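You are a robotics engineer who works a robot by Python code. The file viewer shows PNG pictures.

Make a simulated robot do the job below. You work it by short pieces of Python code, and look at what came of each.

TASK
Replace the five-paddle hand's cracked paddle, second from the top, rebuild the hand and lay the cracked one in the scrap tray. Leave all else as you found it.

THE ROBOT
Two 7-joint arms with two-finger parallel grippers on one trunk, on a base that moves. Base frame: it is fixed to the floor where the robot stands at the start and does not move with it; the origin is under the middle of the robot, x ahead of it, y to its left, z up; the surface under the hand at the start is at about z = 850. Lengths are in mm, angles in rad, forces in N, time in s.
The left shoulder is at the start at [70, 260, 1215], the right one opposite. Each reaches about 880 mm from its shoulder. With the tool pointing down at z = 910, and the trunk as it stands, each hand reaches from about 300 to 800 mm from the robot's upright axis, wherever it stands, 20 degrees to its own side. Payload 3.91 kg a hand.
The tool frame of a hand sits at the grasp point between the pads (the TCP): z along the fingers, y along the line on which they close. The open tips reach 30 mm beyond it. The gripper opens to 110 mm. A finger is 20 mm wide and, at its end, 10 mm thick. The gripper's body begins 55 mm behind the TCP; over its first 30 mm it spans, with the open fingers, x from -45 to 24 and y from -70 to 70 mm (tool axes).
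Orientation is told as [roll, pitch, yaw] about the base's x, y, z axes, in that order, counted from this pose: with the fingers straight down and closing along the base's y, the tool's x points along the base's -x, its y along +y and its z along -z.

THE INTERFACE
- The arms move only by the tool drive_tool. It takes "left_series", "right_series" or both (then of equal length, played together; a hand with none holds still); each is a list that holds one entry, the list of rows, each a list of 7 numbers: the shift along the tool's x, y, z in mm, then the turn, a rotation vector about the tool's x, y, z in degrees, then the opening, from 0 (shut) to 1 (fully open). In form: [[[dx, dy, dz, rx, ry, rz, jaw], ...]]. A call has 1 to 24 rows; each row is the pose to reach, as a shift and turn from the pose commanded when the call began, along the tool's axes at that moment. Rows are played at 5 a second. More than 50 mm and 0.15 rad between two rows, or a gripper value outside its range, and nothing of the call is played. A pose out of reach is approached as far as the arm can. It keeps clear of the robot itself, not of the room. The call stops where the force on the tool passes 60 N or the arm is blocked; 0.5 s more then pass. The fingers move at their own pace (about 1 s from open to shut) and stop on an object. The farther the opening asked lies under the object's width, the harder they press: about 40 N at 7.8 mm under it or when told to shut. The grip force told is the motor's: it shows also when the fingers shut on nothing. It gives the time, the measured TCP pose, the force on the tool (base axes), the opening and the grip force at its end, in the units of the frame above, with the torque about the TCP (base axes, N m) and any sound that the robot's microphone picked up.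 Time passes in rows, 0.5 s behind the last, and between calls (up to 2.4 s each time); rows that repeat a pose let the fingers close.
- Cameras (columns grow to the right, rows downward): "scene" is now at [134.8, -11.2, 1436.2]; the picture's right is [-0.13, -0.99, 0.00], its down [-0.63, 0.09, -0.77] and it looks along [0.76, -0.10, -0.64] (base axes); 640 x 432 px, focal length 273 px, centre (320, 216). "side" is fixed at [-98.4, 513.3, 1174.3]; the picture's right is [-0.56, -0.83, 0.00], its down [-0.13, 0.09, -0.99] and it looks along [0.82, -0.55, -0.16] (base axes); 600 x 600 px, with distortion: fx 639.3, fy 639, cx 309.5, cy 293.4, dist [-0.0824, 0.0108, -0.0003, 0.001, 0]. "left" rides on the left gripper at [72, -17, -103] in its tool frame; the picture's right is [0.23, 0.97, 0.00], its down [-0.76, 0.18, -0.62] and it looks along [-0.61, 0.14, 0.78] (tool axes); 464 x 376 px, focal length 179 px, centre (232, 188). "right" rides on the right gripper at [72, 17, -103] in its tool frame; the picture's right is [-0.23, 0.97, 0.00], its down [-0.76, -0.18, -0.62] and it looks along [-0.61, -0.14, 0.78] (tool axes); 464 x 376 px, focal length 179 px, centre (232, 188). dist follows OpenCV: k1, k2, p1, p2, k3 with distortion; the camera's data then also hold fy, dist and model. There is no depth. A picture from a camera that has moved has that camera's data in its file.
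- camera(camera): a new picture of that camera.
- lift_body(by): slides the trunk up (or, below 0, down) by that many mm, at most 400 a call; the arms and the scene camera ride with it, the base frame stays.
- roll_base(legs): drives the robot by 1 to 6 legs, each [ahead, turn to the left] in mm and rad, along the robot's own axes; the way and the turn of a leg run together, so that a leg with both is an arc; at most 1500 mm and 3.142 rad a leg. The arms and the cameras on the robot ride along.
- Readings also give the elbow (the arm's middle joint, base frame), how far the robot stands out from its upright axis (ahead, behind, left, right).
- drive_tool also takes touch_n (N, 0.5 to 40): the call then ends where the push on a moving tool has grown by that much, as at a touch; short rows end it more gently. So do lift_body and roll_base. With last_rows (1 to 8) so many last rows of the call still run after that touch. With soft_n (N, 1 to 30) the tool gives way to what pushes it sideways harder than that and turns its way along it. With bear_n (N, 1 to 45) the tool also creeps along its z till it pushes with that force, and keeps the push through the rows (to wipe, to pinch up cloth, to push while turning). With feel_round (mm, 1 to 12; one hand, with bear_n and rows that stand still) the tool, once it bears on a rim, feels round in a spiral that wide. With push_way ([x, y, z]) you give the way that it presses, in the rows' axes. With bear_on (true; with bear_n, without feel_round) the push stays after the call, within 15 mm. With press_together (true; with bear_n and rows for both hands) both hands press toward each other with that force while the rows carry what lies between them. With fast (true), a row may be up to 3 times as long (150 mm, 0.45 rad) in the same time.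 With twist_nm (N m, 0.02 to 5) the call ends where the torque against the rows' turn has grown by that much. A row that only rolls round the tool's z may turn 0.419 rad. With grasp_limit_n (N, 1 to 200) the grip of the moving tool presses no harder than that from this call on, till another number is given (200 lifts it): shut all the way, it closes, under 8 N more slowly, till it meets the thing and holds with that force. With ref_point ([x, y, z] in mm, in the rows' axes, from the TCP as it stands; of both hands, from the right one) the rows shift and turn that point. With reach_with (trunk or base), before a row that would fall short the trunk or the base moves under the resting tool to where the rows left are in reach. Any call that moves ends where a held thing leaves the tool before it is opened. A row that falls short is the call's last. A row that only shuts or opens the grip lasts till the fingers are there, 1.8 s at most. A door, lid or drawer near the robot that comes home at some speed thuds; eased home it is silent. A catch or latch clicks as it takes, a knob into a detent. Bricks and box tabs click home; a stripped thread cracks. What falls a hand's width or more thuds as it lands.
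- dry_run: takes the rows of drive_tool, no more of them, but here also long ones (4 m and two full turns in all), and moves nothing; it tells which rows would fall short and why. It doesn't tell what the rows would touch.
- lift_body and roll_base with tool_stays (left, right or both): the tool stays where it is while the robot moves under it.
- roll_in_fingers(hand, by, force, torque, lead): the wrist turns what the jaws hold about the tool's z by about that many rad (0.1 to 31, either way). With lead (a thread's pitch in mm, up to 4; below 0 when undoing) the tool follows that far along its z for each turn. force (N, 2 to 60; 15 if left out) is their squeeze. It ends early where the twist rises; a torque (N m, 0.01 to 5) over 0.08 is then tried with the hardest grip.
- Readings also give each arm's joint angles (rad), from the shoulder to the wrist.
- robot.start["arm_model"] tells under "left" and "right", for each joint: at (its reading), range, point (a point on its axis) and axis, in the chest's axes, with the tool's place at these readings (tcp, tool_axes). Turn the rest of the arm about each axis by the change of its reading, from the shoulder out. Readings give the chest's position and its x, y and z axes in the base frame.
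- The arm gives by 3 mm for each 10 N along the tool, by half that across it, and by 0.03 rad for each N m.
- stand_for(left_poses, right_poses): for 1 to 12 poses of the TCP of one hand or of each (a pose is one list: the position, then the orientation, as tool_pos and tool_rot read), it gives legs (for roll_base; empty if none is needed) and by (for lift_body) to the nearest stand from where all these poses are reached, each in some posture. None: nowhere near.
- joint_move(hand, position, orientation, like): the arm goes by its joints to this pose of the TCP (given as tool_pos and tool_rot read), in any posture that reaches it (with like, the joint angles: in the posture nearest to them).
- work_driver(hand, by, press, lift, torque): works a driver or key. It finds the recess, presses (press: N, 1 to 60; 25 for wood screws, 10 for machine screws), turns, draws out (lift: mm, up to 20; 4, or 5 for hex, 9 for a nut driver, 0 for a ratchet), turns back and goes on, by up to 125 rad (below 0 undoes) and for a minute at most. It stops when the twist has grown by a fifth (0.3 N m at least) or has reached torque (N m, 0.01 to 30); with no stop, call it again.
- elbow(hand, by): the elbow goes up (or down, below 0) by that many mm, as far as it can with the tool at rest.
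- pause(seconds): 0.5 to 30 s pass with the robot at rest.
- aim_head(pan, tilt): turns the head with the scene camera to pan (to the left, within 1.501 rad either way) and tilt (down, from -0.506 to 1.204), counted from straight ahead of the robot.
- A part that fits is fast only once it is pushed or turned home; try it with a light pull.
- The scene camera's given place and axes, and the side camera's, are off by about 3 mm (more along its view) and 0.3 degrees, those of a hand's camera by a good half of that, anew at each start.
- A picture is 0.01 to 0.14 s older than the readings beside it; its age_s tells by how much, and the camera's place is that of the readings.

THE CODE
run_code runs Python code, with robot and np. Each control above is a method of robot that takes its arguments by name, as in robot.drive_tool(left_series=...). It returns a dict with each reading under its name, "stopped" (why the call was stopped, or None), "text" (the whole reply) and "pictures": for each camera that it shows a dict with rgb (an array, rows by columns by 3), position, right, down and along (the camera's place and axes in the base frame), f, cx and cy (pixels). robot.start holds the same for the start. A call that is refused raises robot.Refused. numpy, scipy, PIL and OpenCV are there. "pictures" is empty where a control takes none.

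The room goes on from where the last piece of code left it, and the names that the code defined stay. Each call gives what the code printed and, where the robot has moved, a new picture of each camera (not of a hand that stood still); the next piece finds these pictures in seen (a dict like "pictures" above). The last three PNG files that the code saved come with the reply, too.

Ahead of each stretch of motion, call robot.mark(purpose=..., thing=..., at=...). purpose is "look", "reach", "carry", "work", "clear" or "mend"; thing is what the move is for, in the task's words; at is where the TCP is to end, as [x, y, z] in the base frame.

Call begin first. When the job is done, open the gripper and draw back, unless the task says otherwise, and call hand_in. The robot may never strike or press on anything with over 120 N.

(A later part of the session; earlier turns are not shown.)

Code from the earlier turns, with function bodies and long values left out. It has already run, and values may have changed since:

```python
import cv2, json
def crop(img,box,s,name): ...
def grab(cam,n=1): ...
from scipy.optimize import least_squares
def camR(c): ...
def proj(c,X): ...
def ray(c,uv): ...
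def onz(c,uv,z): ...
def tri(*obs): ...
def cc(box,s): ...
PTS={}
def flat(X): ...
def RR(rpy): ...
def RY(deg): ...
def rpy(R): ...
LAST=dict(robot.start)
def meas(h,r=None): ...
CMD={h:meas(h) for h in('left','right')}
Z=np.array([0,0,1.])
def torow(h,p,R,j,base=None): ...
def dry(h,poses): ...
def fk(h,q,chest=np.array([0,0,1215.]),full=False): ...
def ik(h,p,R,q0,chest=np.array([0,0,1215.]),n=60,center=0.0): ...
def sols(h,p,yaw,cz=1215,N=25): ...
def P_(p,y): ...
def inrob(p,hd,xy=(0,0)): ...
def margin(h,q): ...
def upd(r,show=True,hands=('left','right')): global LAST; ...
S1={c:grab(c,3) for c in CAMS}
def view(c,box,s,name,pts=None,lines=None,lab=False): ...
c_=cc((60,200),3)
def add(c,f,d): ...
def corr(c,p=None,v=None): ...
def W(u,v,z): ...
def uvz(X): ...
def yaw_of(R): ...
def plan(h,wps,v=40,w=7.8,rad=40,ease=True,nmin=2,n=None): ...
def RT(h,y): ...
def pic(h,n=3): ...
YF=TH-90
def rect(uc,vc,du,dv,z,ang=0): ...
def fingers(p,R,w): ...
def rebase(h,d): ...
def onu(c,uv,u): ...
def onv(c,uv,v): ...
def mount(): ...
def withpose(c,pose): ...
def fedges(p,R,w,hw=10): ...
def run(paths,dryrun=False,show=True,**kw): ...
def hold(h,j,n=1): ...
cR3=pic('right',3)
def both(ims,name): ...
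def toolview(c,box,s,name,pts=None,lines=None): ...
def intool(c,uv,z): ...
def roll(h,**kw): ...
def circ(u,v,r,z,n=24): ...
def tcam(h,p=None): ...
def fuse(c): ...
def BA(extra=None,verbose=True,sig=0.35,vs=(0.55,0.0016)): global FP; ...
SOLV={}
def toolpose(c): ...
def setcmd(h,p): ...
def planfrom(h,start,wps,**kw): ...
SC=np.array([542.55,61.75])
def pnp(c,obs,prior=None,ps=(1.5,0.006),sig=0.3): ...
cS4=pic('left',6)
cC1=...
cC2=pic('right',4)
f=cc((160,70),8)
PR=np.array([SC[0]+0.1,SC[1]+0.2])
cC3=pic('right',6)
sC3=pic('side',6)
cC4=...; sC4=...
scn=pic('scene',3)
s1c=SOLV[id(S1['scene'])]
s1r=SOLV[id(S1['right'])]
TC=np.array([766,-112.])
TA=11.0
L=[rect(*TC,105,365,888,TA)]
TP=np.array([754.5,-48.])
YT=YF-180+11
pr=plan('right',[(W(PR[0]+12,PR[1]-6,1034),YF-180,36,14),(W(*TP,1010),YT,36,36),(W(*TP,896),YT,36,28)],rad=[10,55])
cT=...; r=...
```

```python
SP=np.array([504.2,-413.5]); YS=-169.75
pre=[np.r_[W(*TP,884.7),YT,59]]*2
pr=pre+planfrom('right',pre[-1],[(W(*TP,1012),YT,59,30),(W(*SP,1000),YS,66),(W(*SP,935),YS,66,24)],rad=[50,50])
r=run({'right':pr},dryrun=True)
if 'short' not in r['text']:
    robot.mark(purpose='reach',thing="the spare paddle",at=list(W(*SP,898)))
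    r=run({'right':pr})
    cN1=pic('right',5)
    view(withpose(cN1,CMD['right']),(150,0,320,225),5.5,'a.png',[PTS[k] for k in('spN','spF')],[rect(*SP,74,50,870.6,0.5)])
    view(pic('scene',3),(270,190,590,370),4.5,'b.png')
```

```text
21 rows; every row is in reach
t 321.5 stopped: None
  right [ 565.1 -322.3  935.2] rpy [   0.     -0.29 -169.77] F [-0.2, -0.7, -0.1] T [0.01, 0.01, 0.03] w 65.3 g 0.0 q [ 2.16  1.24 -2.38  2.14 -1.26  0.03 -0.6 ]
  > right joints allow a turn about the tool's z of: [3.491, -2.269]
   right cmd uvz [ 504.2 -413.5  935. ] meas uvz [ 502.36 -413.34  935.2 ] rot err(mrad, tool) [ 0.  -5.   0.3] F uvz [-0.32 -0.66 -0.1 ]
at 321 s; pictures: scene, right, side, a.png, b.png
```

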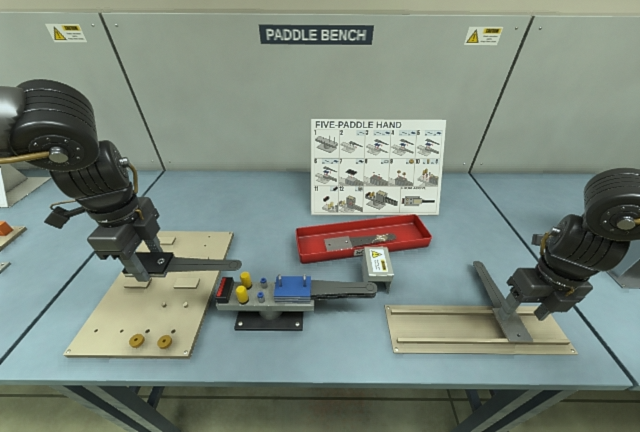

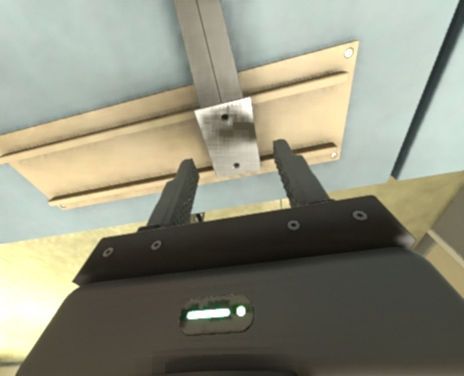

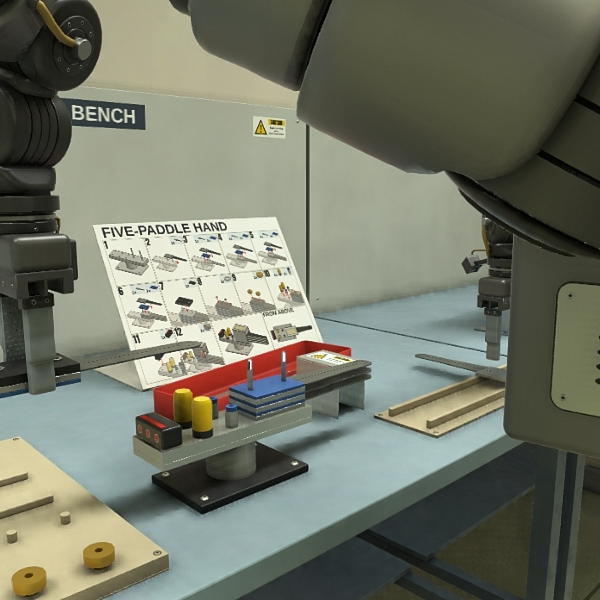

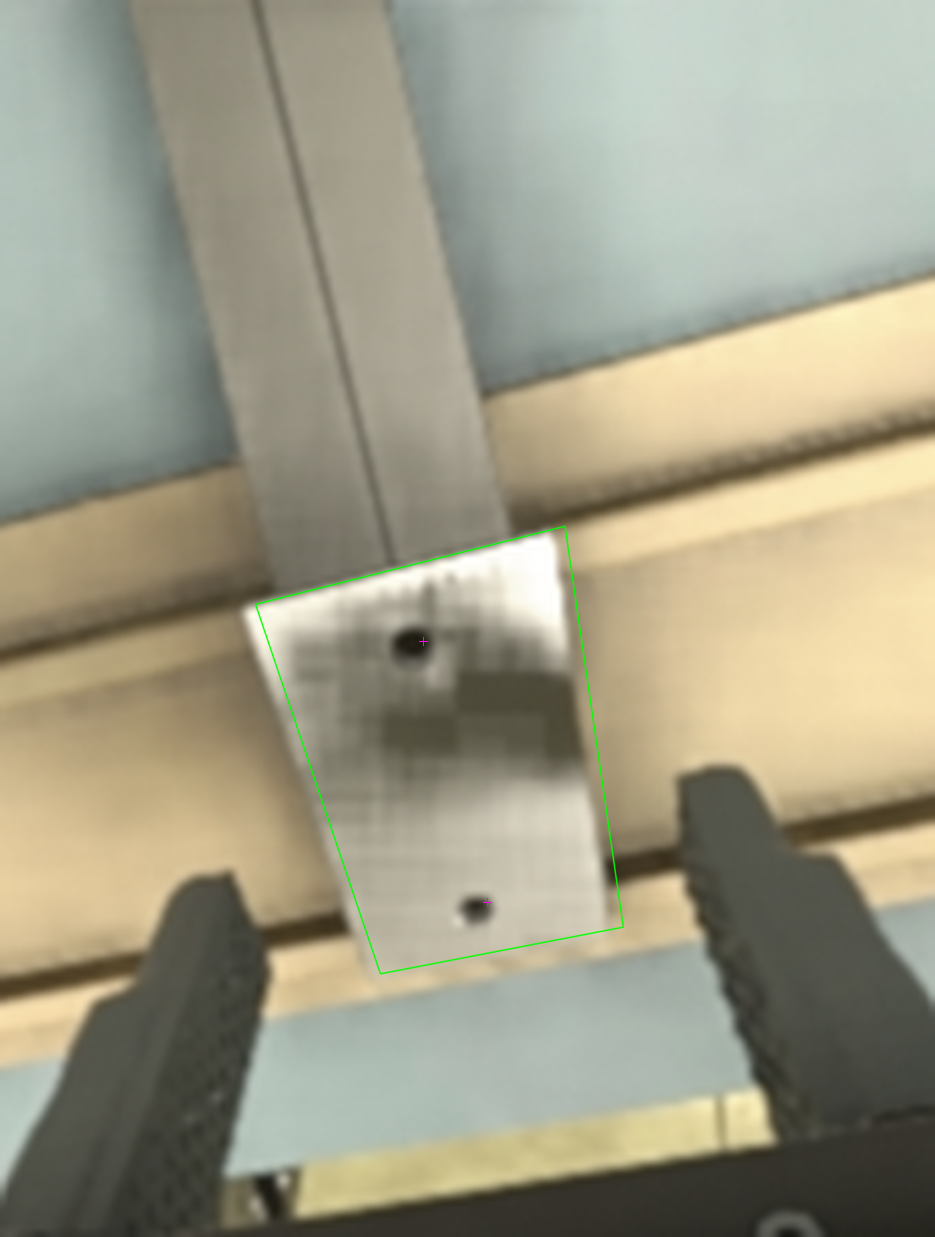

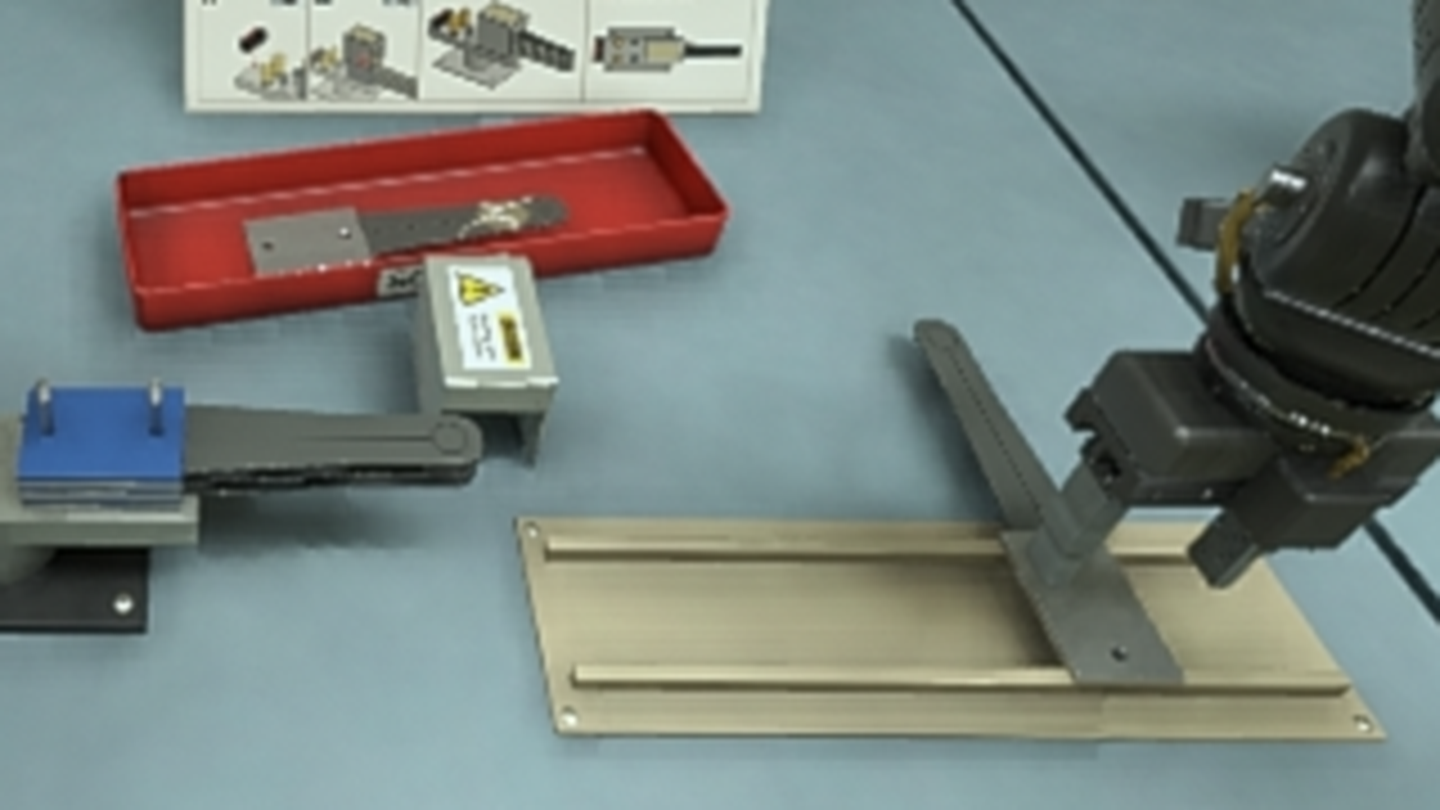

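```python
toolview(cT,(175,95,290,215),10,'a.png')
toolview(cN1,(180,85,280,190),11,'b.png')
toolview(cC4,(175,95,290,215),10,'c.png')
```

```text
at 321 s; pictures: a.png, b.png, c.png
```

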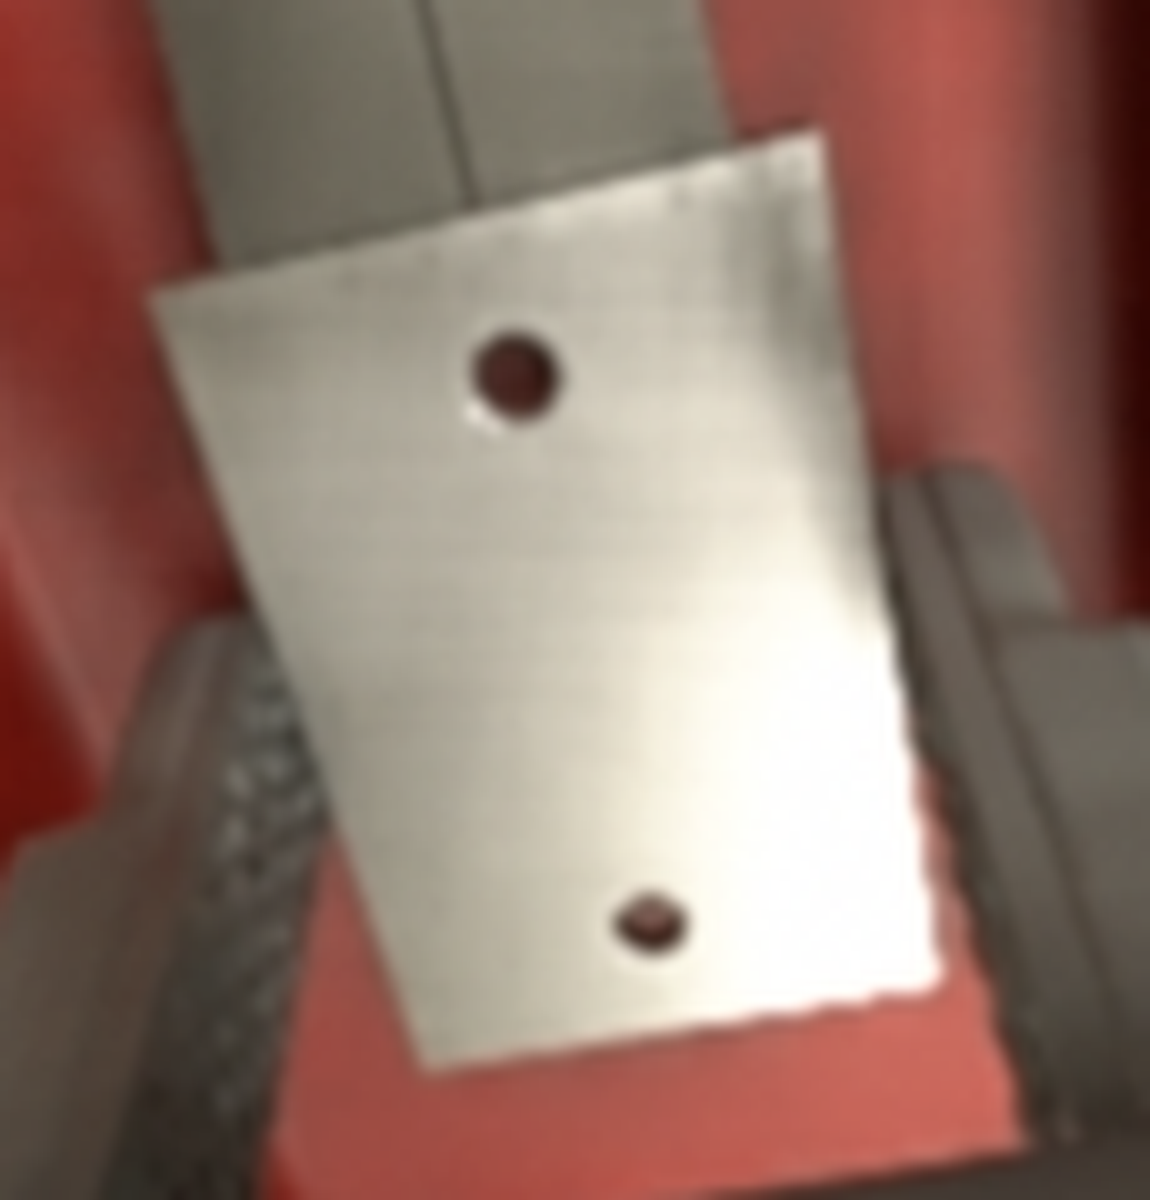

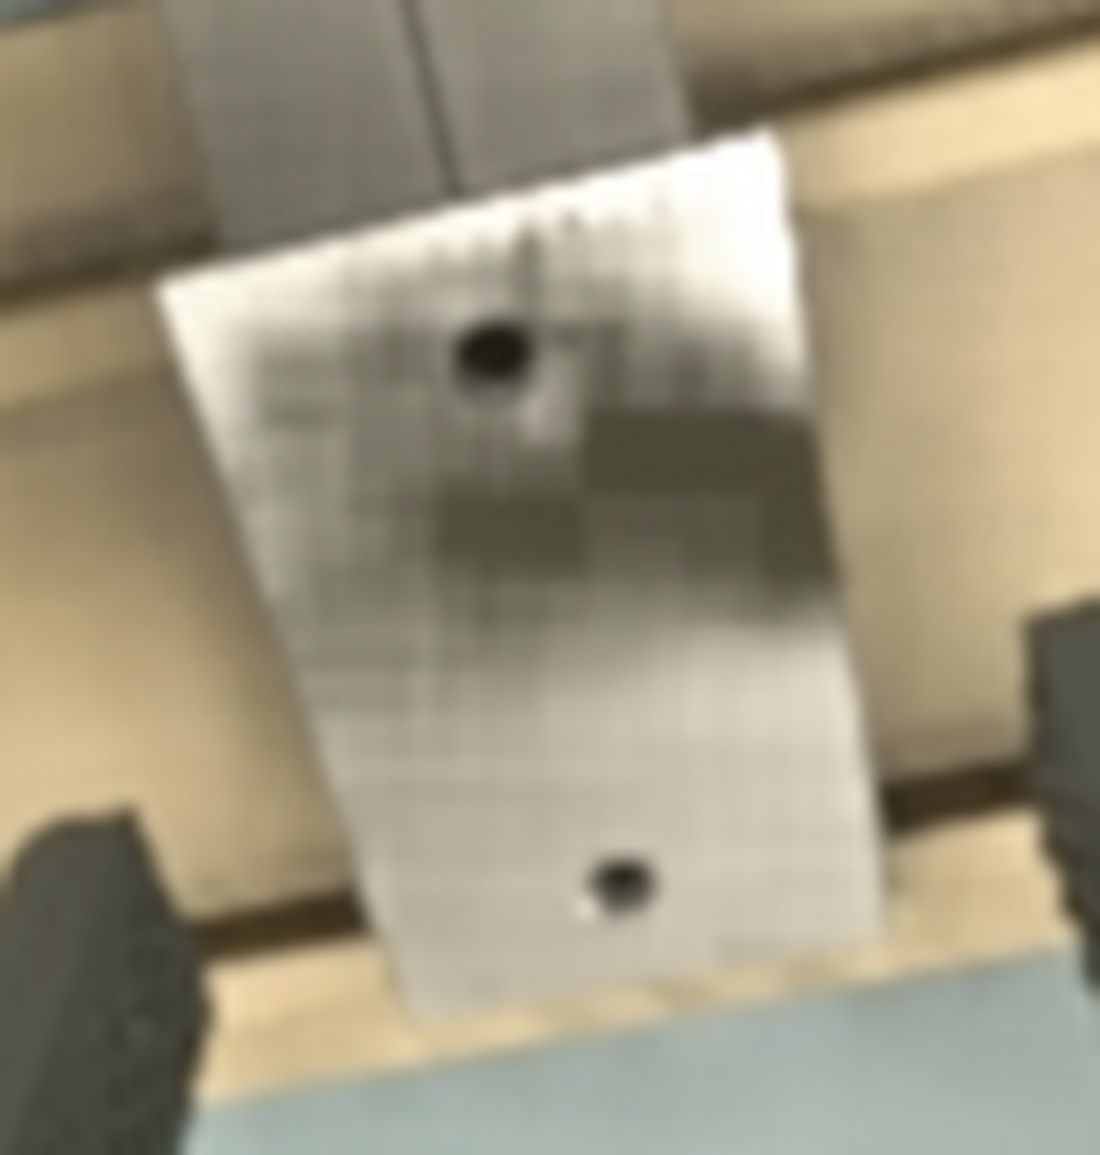

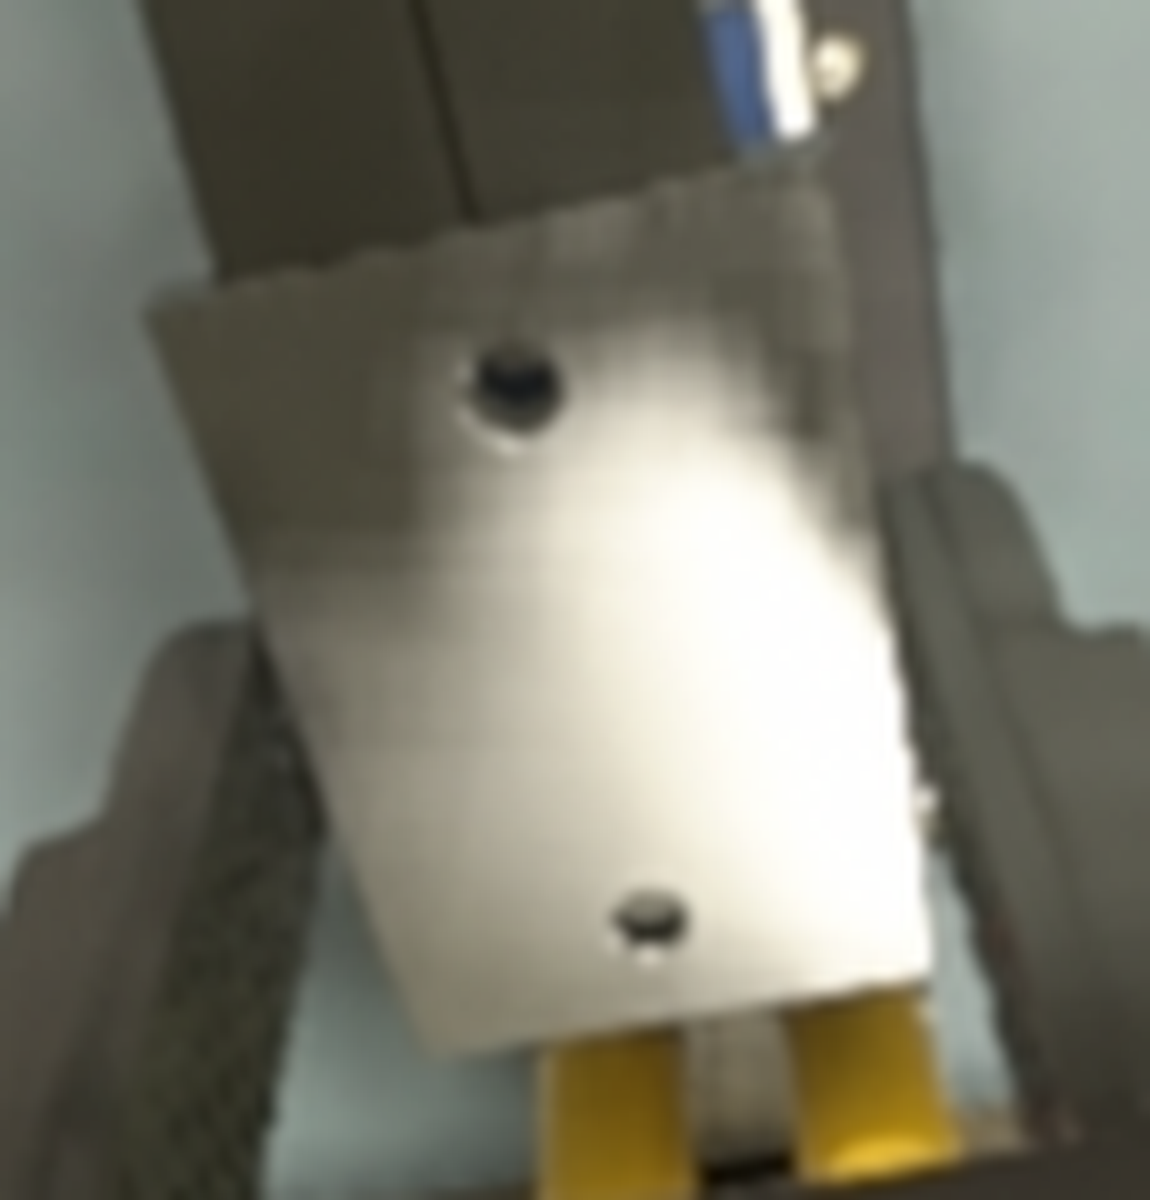

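```python
tcR=tcam('right')
f=cc((175,95),10)
refuv=[f(*x) for x in[(515,390),(651,920),(141,308),(824,146),(934,982),(428,1060)]]
zt=26.5
ref=np.array([onz(tcR,uv,zt) for uv in refuv]); print(ref)
PM=np.array([[25.4,0,0],[-25.4,0,0],[37,-25,0],[37,25,0],[-37,25,0],[-37,-25,0.]])
def fitpad(uvs,x0,tc=tcR,model=PM,free=(0,1,2,3,4,5),idx=None):
    uvs=np.array(uvs); M=model if idx is None else model[idx]; x0=np.array(x0,float); free=list(free)
    def full(y): x=x0.copy(); x[free]=y; return x
    def res(y):
        x=full(y); return (proj(tc,M@cv2.Rodrigues(np.radians(x[3:]))[0].T+x[:3])-uvs).ravel()
    s=least_squares(res,x0[free]); print(' fit',full(s.x),'res',s.fun.round(1)); return full(s.x)
a_=fitpad(refuv,[0,0,26,0,0,0]); a_=fitpad(refuv,[0,0,26,0,0,0],free=(0,1,2,5))
b_=fitpad([f(*x) for x in[(516,376),(651,923),(143,292),(823,127),(945,988),(424,1077)]],[0,0,26,0,0,0])
f=cc((180,85),11)
nuv=[f(*x) for x in[(494,362),(621,886),(155,284),(776,126),(889,931),(421,1030)]]
n_=fitpad(nuv,[0,0,64,0,0,0]); n_=fitpad(nuv,[0,0,64,0,0,0],free=(0,1,2,5))
print(CMD['right'][0][2]-n_[2])
print('left pack F,T',LAST['left_wrist_force'],uvz(LAST['left_ft_torque']))
cS6=pic('left',4); both([toolview(c,(185,100,290,215),7,None) for c in(cS4,cS6)],'a.png')
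```

```text
[[ 24.26   0.02  26.5 ]
 [-26.82  -0.11  26.5 ]
 [ 36.2  -24.62  26.5 ]
 [ 36.07  24.64  26.5 ]
 [-40.05  24.23  26.5 ]
 [-38.9  -24.66  26.5 ]]
 fit [-1.54 -0.25 27.13 -1.58 -2.16 -0.13] res [-0.2 -0.2 -0.1  0.3  0.2  0.  -0.   0.3  0.7 -0.4 -0.6 -0.1]
 fit [-0.95 -0.04 25.77  0.    0.    0.21] res [-0.   0.1 -0.1  0.1 -0.5  0.5  0.8  0.3  0.5 -1.2 -0.9 -0.2]
 fit [-0.6   0.06 26.37 -0.34 -5.35 -0.17] res [-0.2 -0.3  0.2  0.6  0.2  0.1  0.   0.1  0.3 -0.3 -0.4 -0.3]
 fit [-0.35 -2.14 63.58  1.45 -0.78  0.1 ] res [ 0.1 -0.3  0.4 -0.2  0.1  0.3 -0.2  0.3  0.6 -0.  -1.  -0. ]
 fit [-0.11 -2.1  62.89  0.    0.   -0.  ] res [ 0.  -0.2  0.4 -0.3 -0.1  0.2 -0.1  0.4  0.8  0.1 -1.  -0.4]
872.1098288792541
left pack F,T [0.7, -0.8, -2.8] [0.02 0.03 0.  ]
at 321 s; pictures: a.png
```

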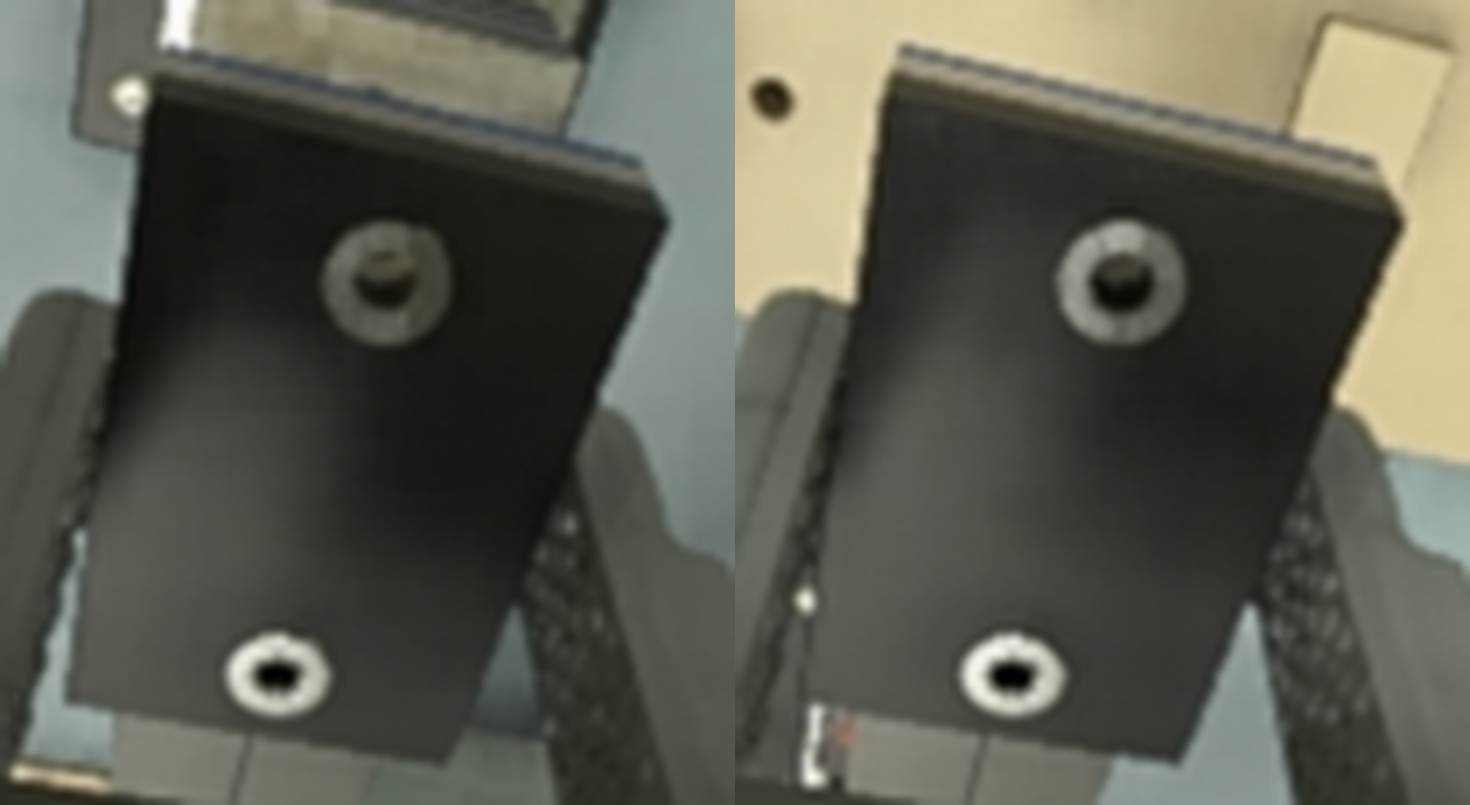

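```python
p,R=CMD['right']; G=p+R@np.array([17.9,-2.1,37.0])
r=run({'right':plan('right',[(G+Z*14,YS,58),(G,YS,58)],v=14,rad=8)})
cN2=pic('right',5); sN2=pic('side',5)
toolview(cN2,(175,105,300,225),10,'a.png',PM+[-18,0,25.8])
view(sN2,(440,330,520,400),14,'b.png')
```

```text
t 322.9 stopped: None
  right [ 583.  -315.6  899.3] rpy [   0.     -0.29 -169.77] F [-0.5, -0.1, -0.2] T [0.0, 0.02, 0.03] w 58.4 g 0.1 q [ 1.95  1.21 -2.25  2.05 -1.23 -0.02 -0.65]
  > right joints allow a turn about the tool's z of: [3.665, -2.269]
   right cmd uvz [ 522.08 -411.24  898.  ] meas uvz [ 521.13 -409.77  899.3 ] rot err(mrad, tool) [ 0.  -5.   0.3] F uvz [-0.51 -0.01 -0.2 ]
at 323 s; pictures: scene, right, side, a.png, b.png
```

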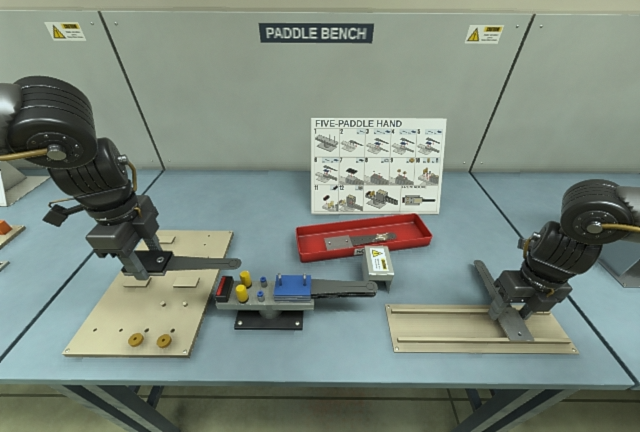

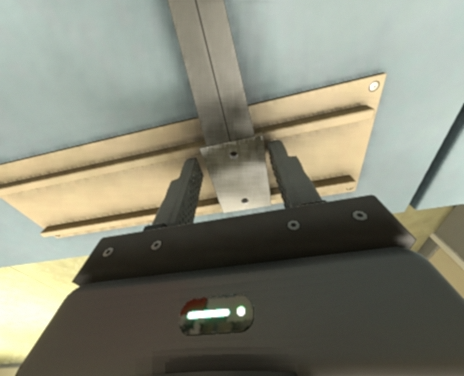

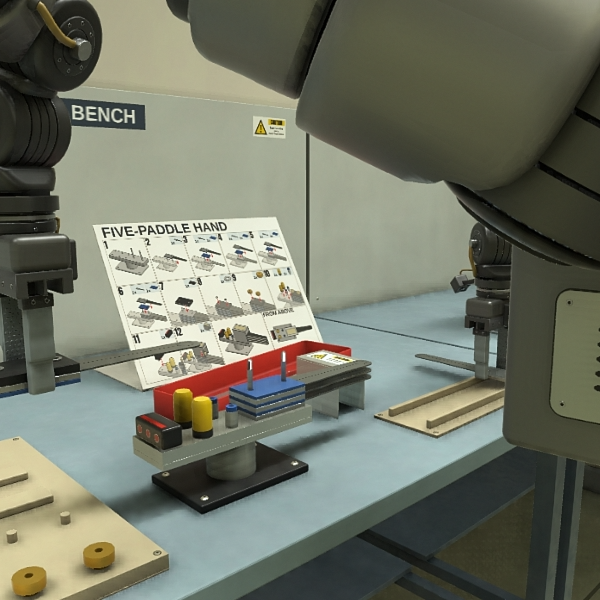

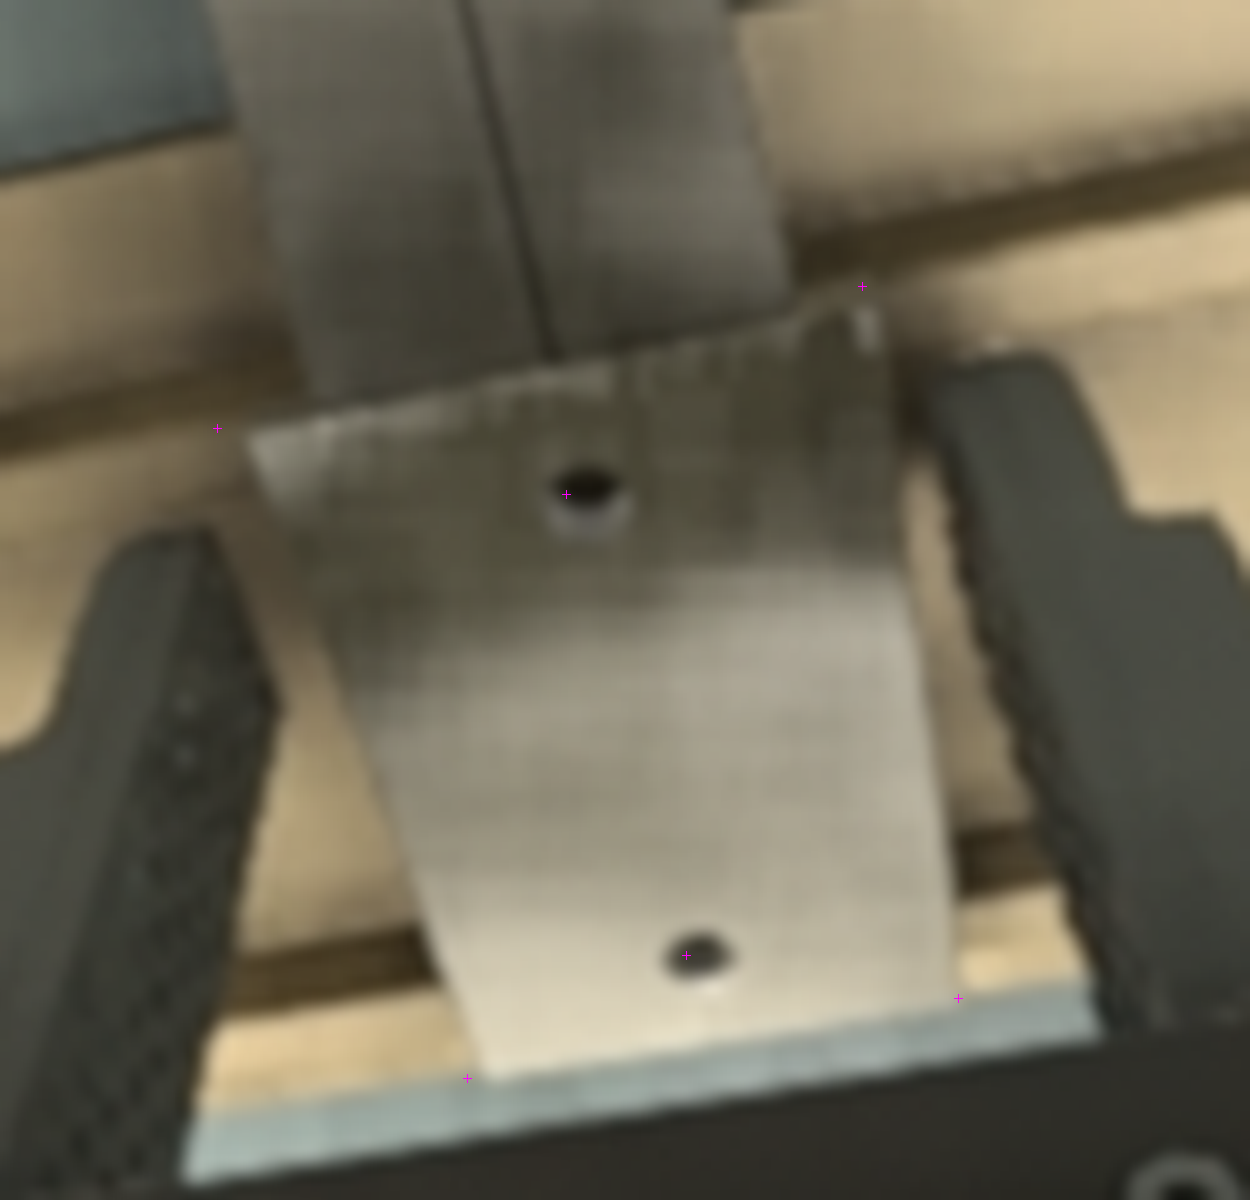

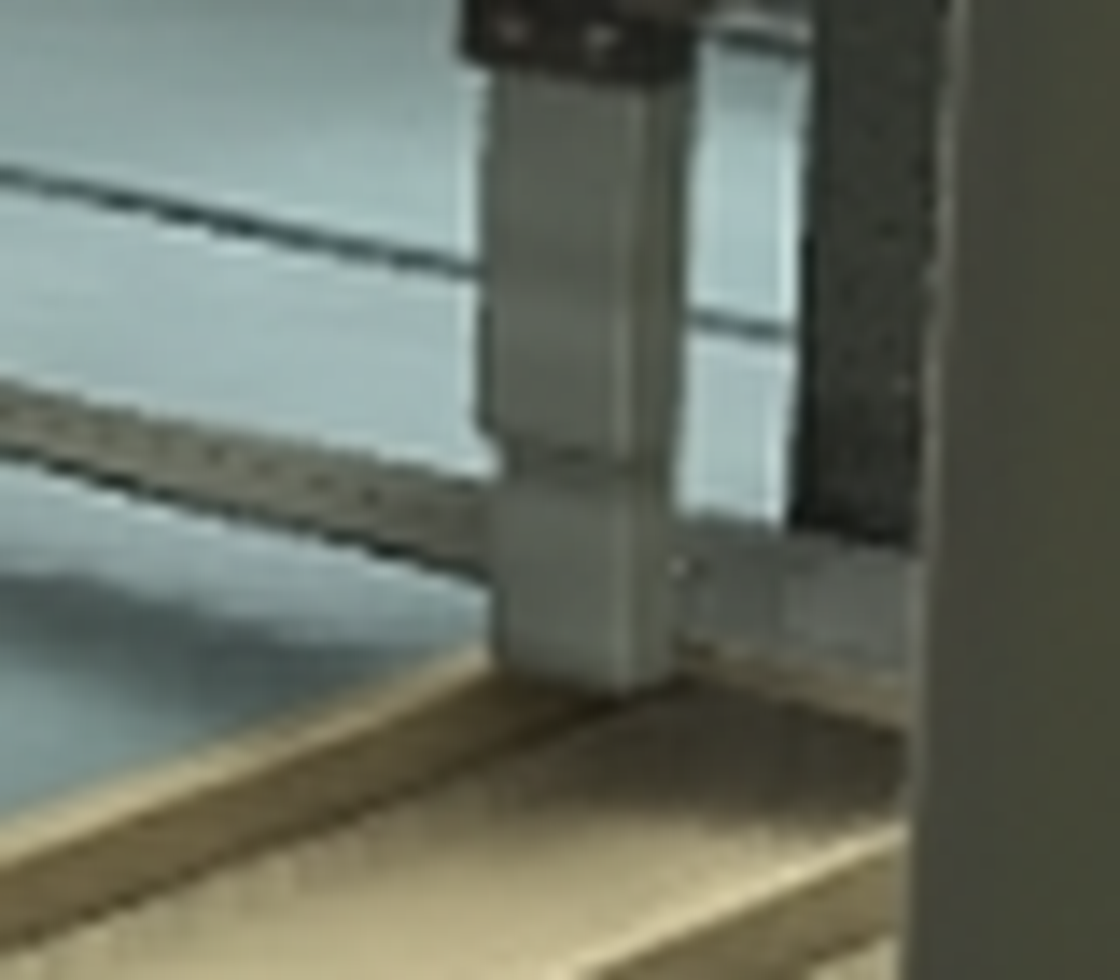

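```python
f=cc((175,105),10)
nuv=[f(*x) for x in[(587,502),(699,958),(244,437),(877,303),(964,1003),(487,1081)]]
n_=fitpad(nuv,[-18,0,26,0,0,0]); n_=fitpad(nuv,[-18,0,26,0,0,0],free=(0,1,2,5))
f=cc((440,330),14); v0=uvz(CMD['right'][0])[1]+1.3
print('tip inner corner',uvz(onv(sN2,f(672,675),v0+29.9)),'outer',uvz(onv(sN2,f(622,696),v0+38.5)))
print('paddle side top/bottom',uvz(onv(sN2,f(800,668),v0+23.7)),uvz(onv(sN2,f(800,708),v0+23.7)))
```

```text
fit [-20.51   0.96  28.14  -0.06  -0.76   0.13] res [-0.1  0.1  0.1  0.1  0.2  0.1 -0.1 -0.1  0.3 -0.1 -0.4 -0.1]
 fit [-20.1    1.04  27.49   0.     0.     0.18] res [-0.1  0.3  0.   0.  -0.   0.2  0.2 -0.1  0.3 -0.2 -0.5 -0.3]
tip inner corner [ 510.86 -380.04  867.61] outer [ 512.27 -371.44  866.62]
paddle side top/bottom [ 497.78 -386.24  869.95] [ 497.49 -386.24  865.17]
at 323 s; pictures: none, as the robot has not moved
```

```python
p,R=CMD['right']; G=p+R@np.array([0,1.0,1.3])
r=run({'right':[np.r_[G,YS,50]]+[np.r_[G,YS,30]]*2},grasp_limit_n=45)
print(r.get('right_mean force'))
cN3=pic('right',5); sN3=pic('side',5)
toolview(cN3,(175,105,300,225),10,'a.png',PM+[-20,0,26.2])
view(sN3,(440,330,520,400),14,'b.png')
```

```text
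t 323.8 stopped: None
  right [ 582.3 -317.2  899. ] rpy [  -0.06   -0.4  -169.77] F [-0.3, -0.1, 1.0] T [0.01, 0.03, 0.01] w 49.9 g 39.7 q [ 1.95  1.21 -2.25  2.04 -1.23 -0.02 -0.65]
  > right joints allow a turn about the tool's z of: [3.665, -2.269]
   right cmd uvz [ 522.09 -412.24  896.7 ] meas uvz [ 520.17 -411.23  899.  ] rot err(mrad, tool) [ 1.   -7.    0.31] F uvz [-0.31 -0.05  1.  ]
[0.17, 0.15, 1.51]
at 324 s; pictures: scene, right, side, a.png, b.png
```

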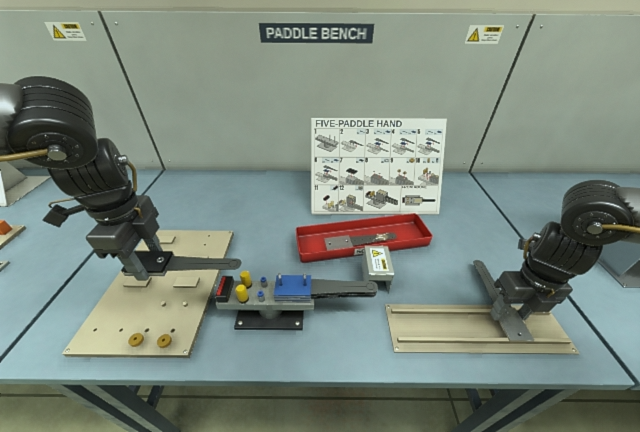

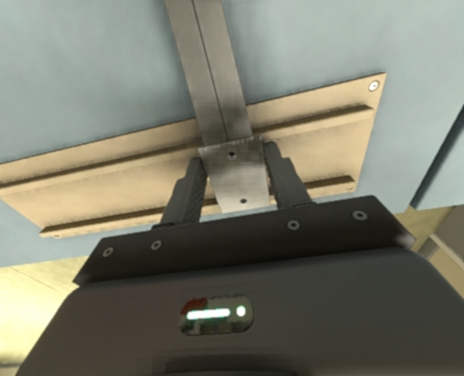

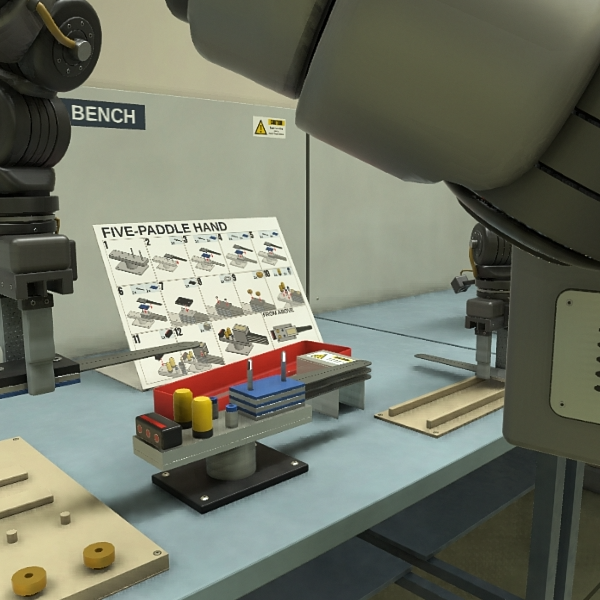

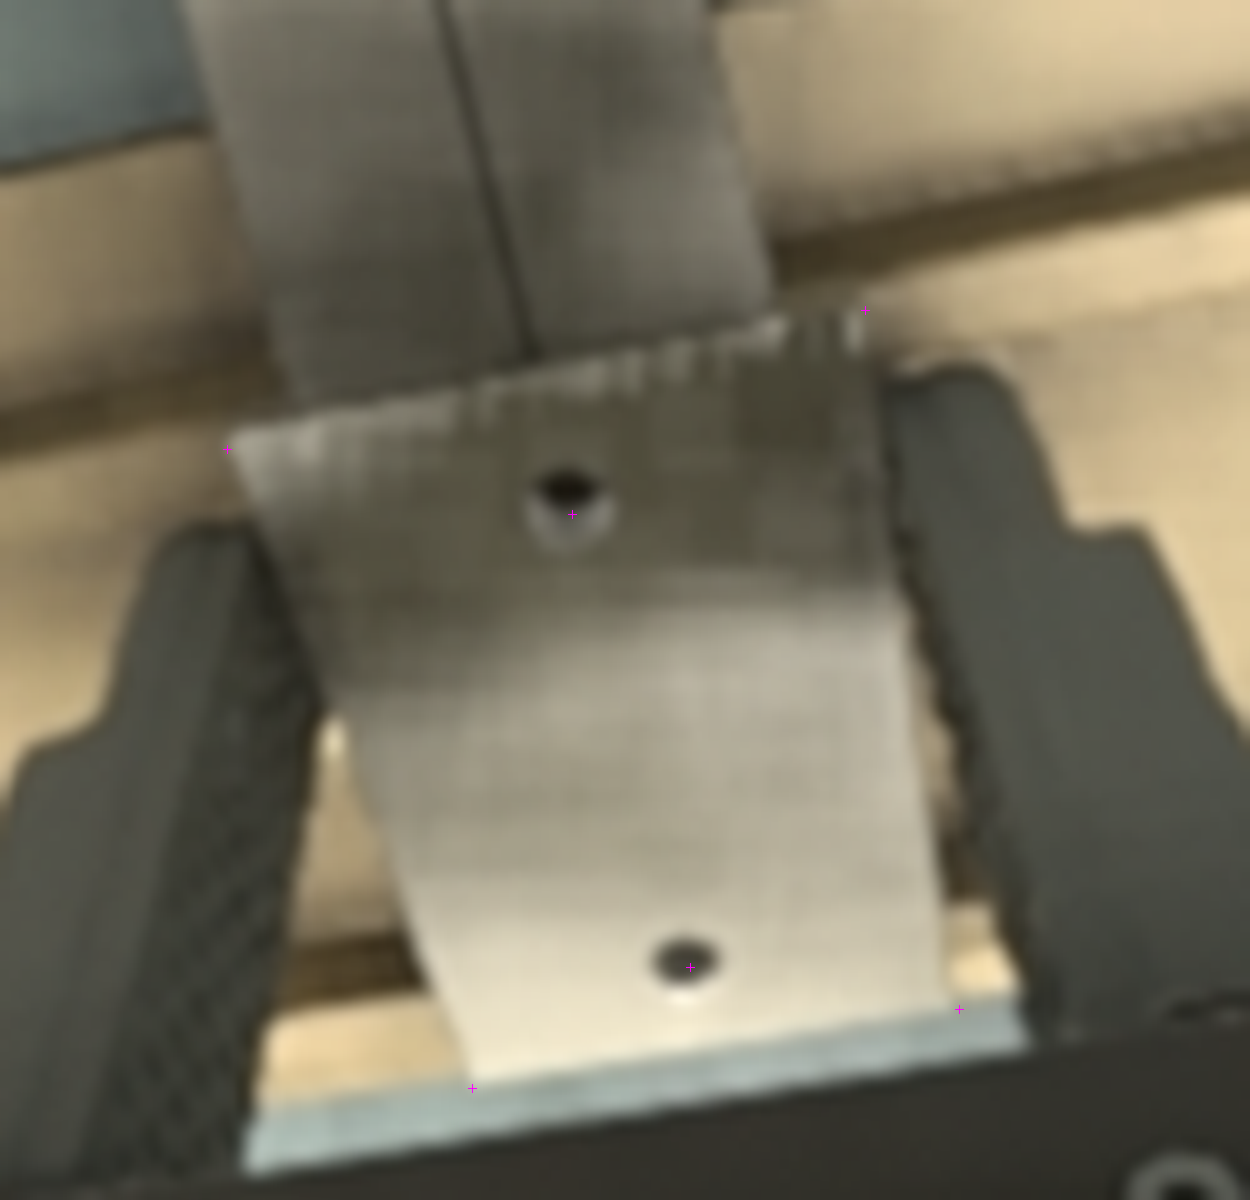

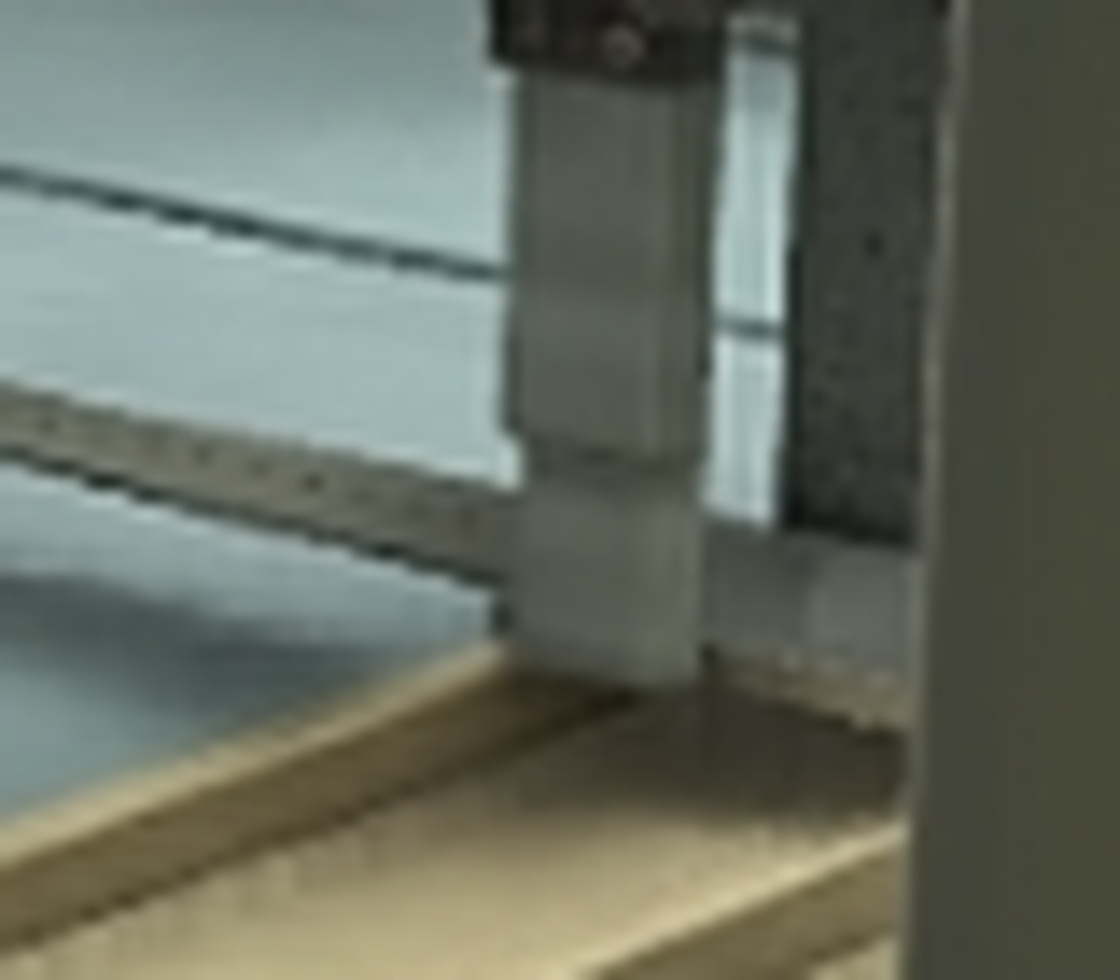

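```python
NP=np.array([542.65,42.9])
g=uvz(CMD['right'][0])
pr=plan('right',[(W(g[0],g[1],925),YS,30,12),(W(g[0],g[1]+20,1035),YS-10,30,30),(W(*NP,1048),YF-180,30,36),(W(*NP,1021),YF-180,30,12)],rad=[10,70,20])
r=run({'right':pr},dryrun=True)
if 'short' not in r['text']:
    robot.mark(purpose='carry',thing="the spare paddle",at=list(W(*NP,978)))
    r=run({'right':pr})
    cN4=pic('right',6); sN4=pic('side',6)
    view(sN4,(220,305,380,420),9,'a.png')
    toolview(cN4,(175,105,300,225),10,'b.png',PM+[-20,0,27])
    view(withpose(cN4,CMD['right']),(0,0,464,230),3.3,'c.png',PTS)
```

```text
21 rows; every row is in reach
t 328.3 stopped: None
  right [ 529.2  135.4 1023.5] rpy [ 0.06 -0.34 99.64] F [-0.8, -0.1, -1.3] T [-0.02, 0.01, -0.03] w 49.3 g 40.1 q [ 1.98  0.05 -1.89  1.74 -1.21  0.36  1.83]
  > right joints allow a turn about the tool's z of: [1.222, -5.061]
   right cmd uvz [ 542.65   42.9  1021.  ] meas uvz [ 544.49   43.82 1023.5 ] rot err(mrad, tool) [-0.99 -6.    1.96] F uvz [-0.81  0.04 -1.3 ]
at 328 s; pictures: scene, right, side, a.png, b.png, c.png
```

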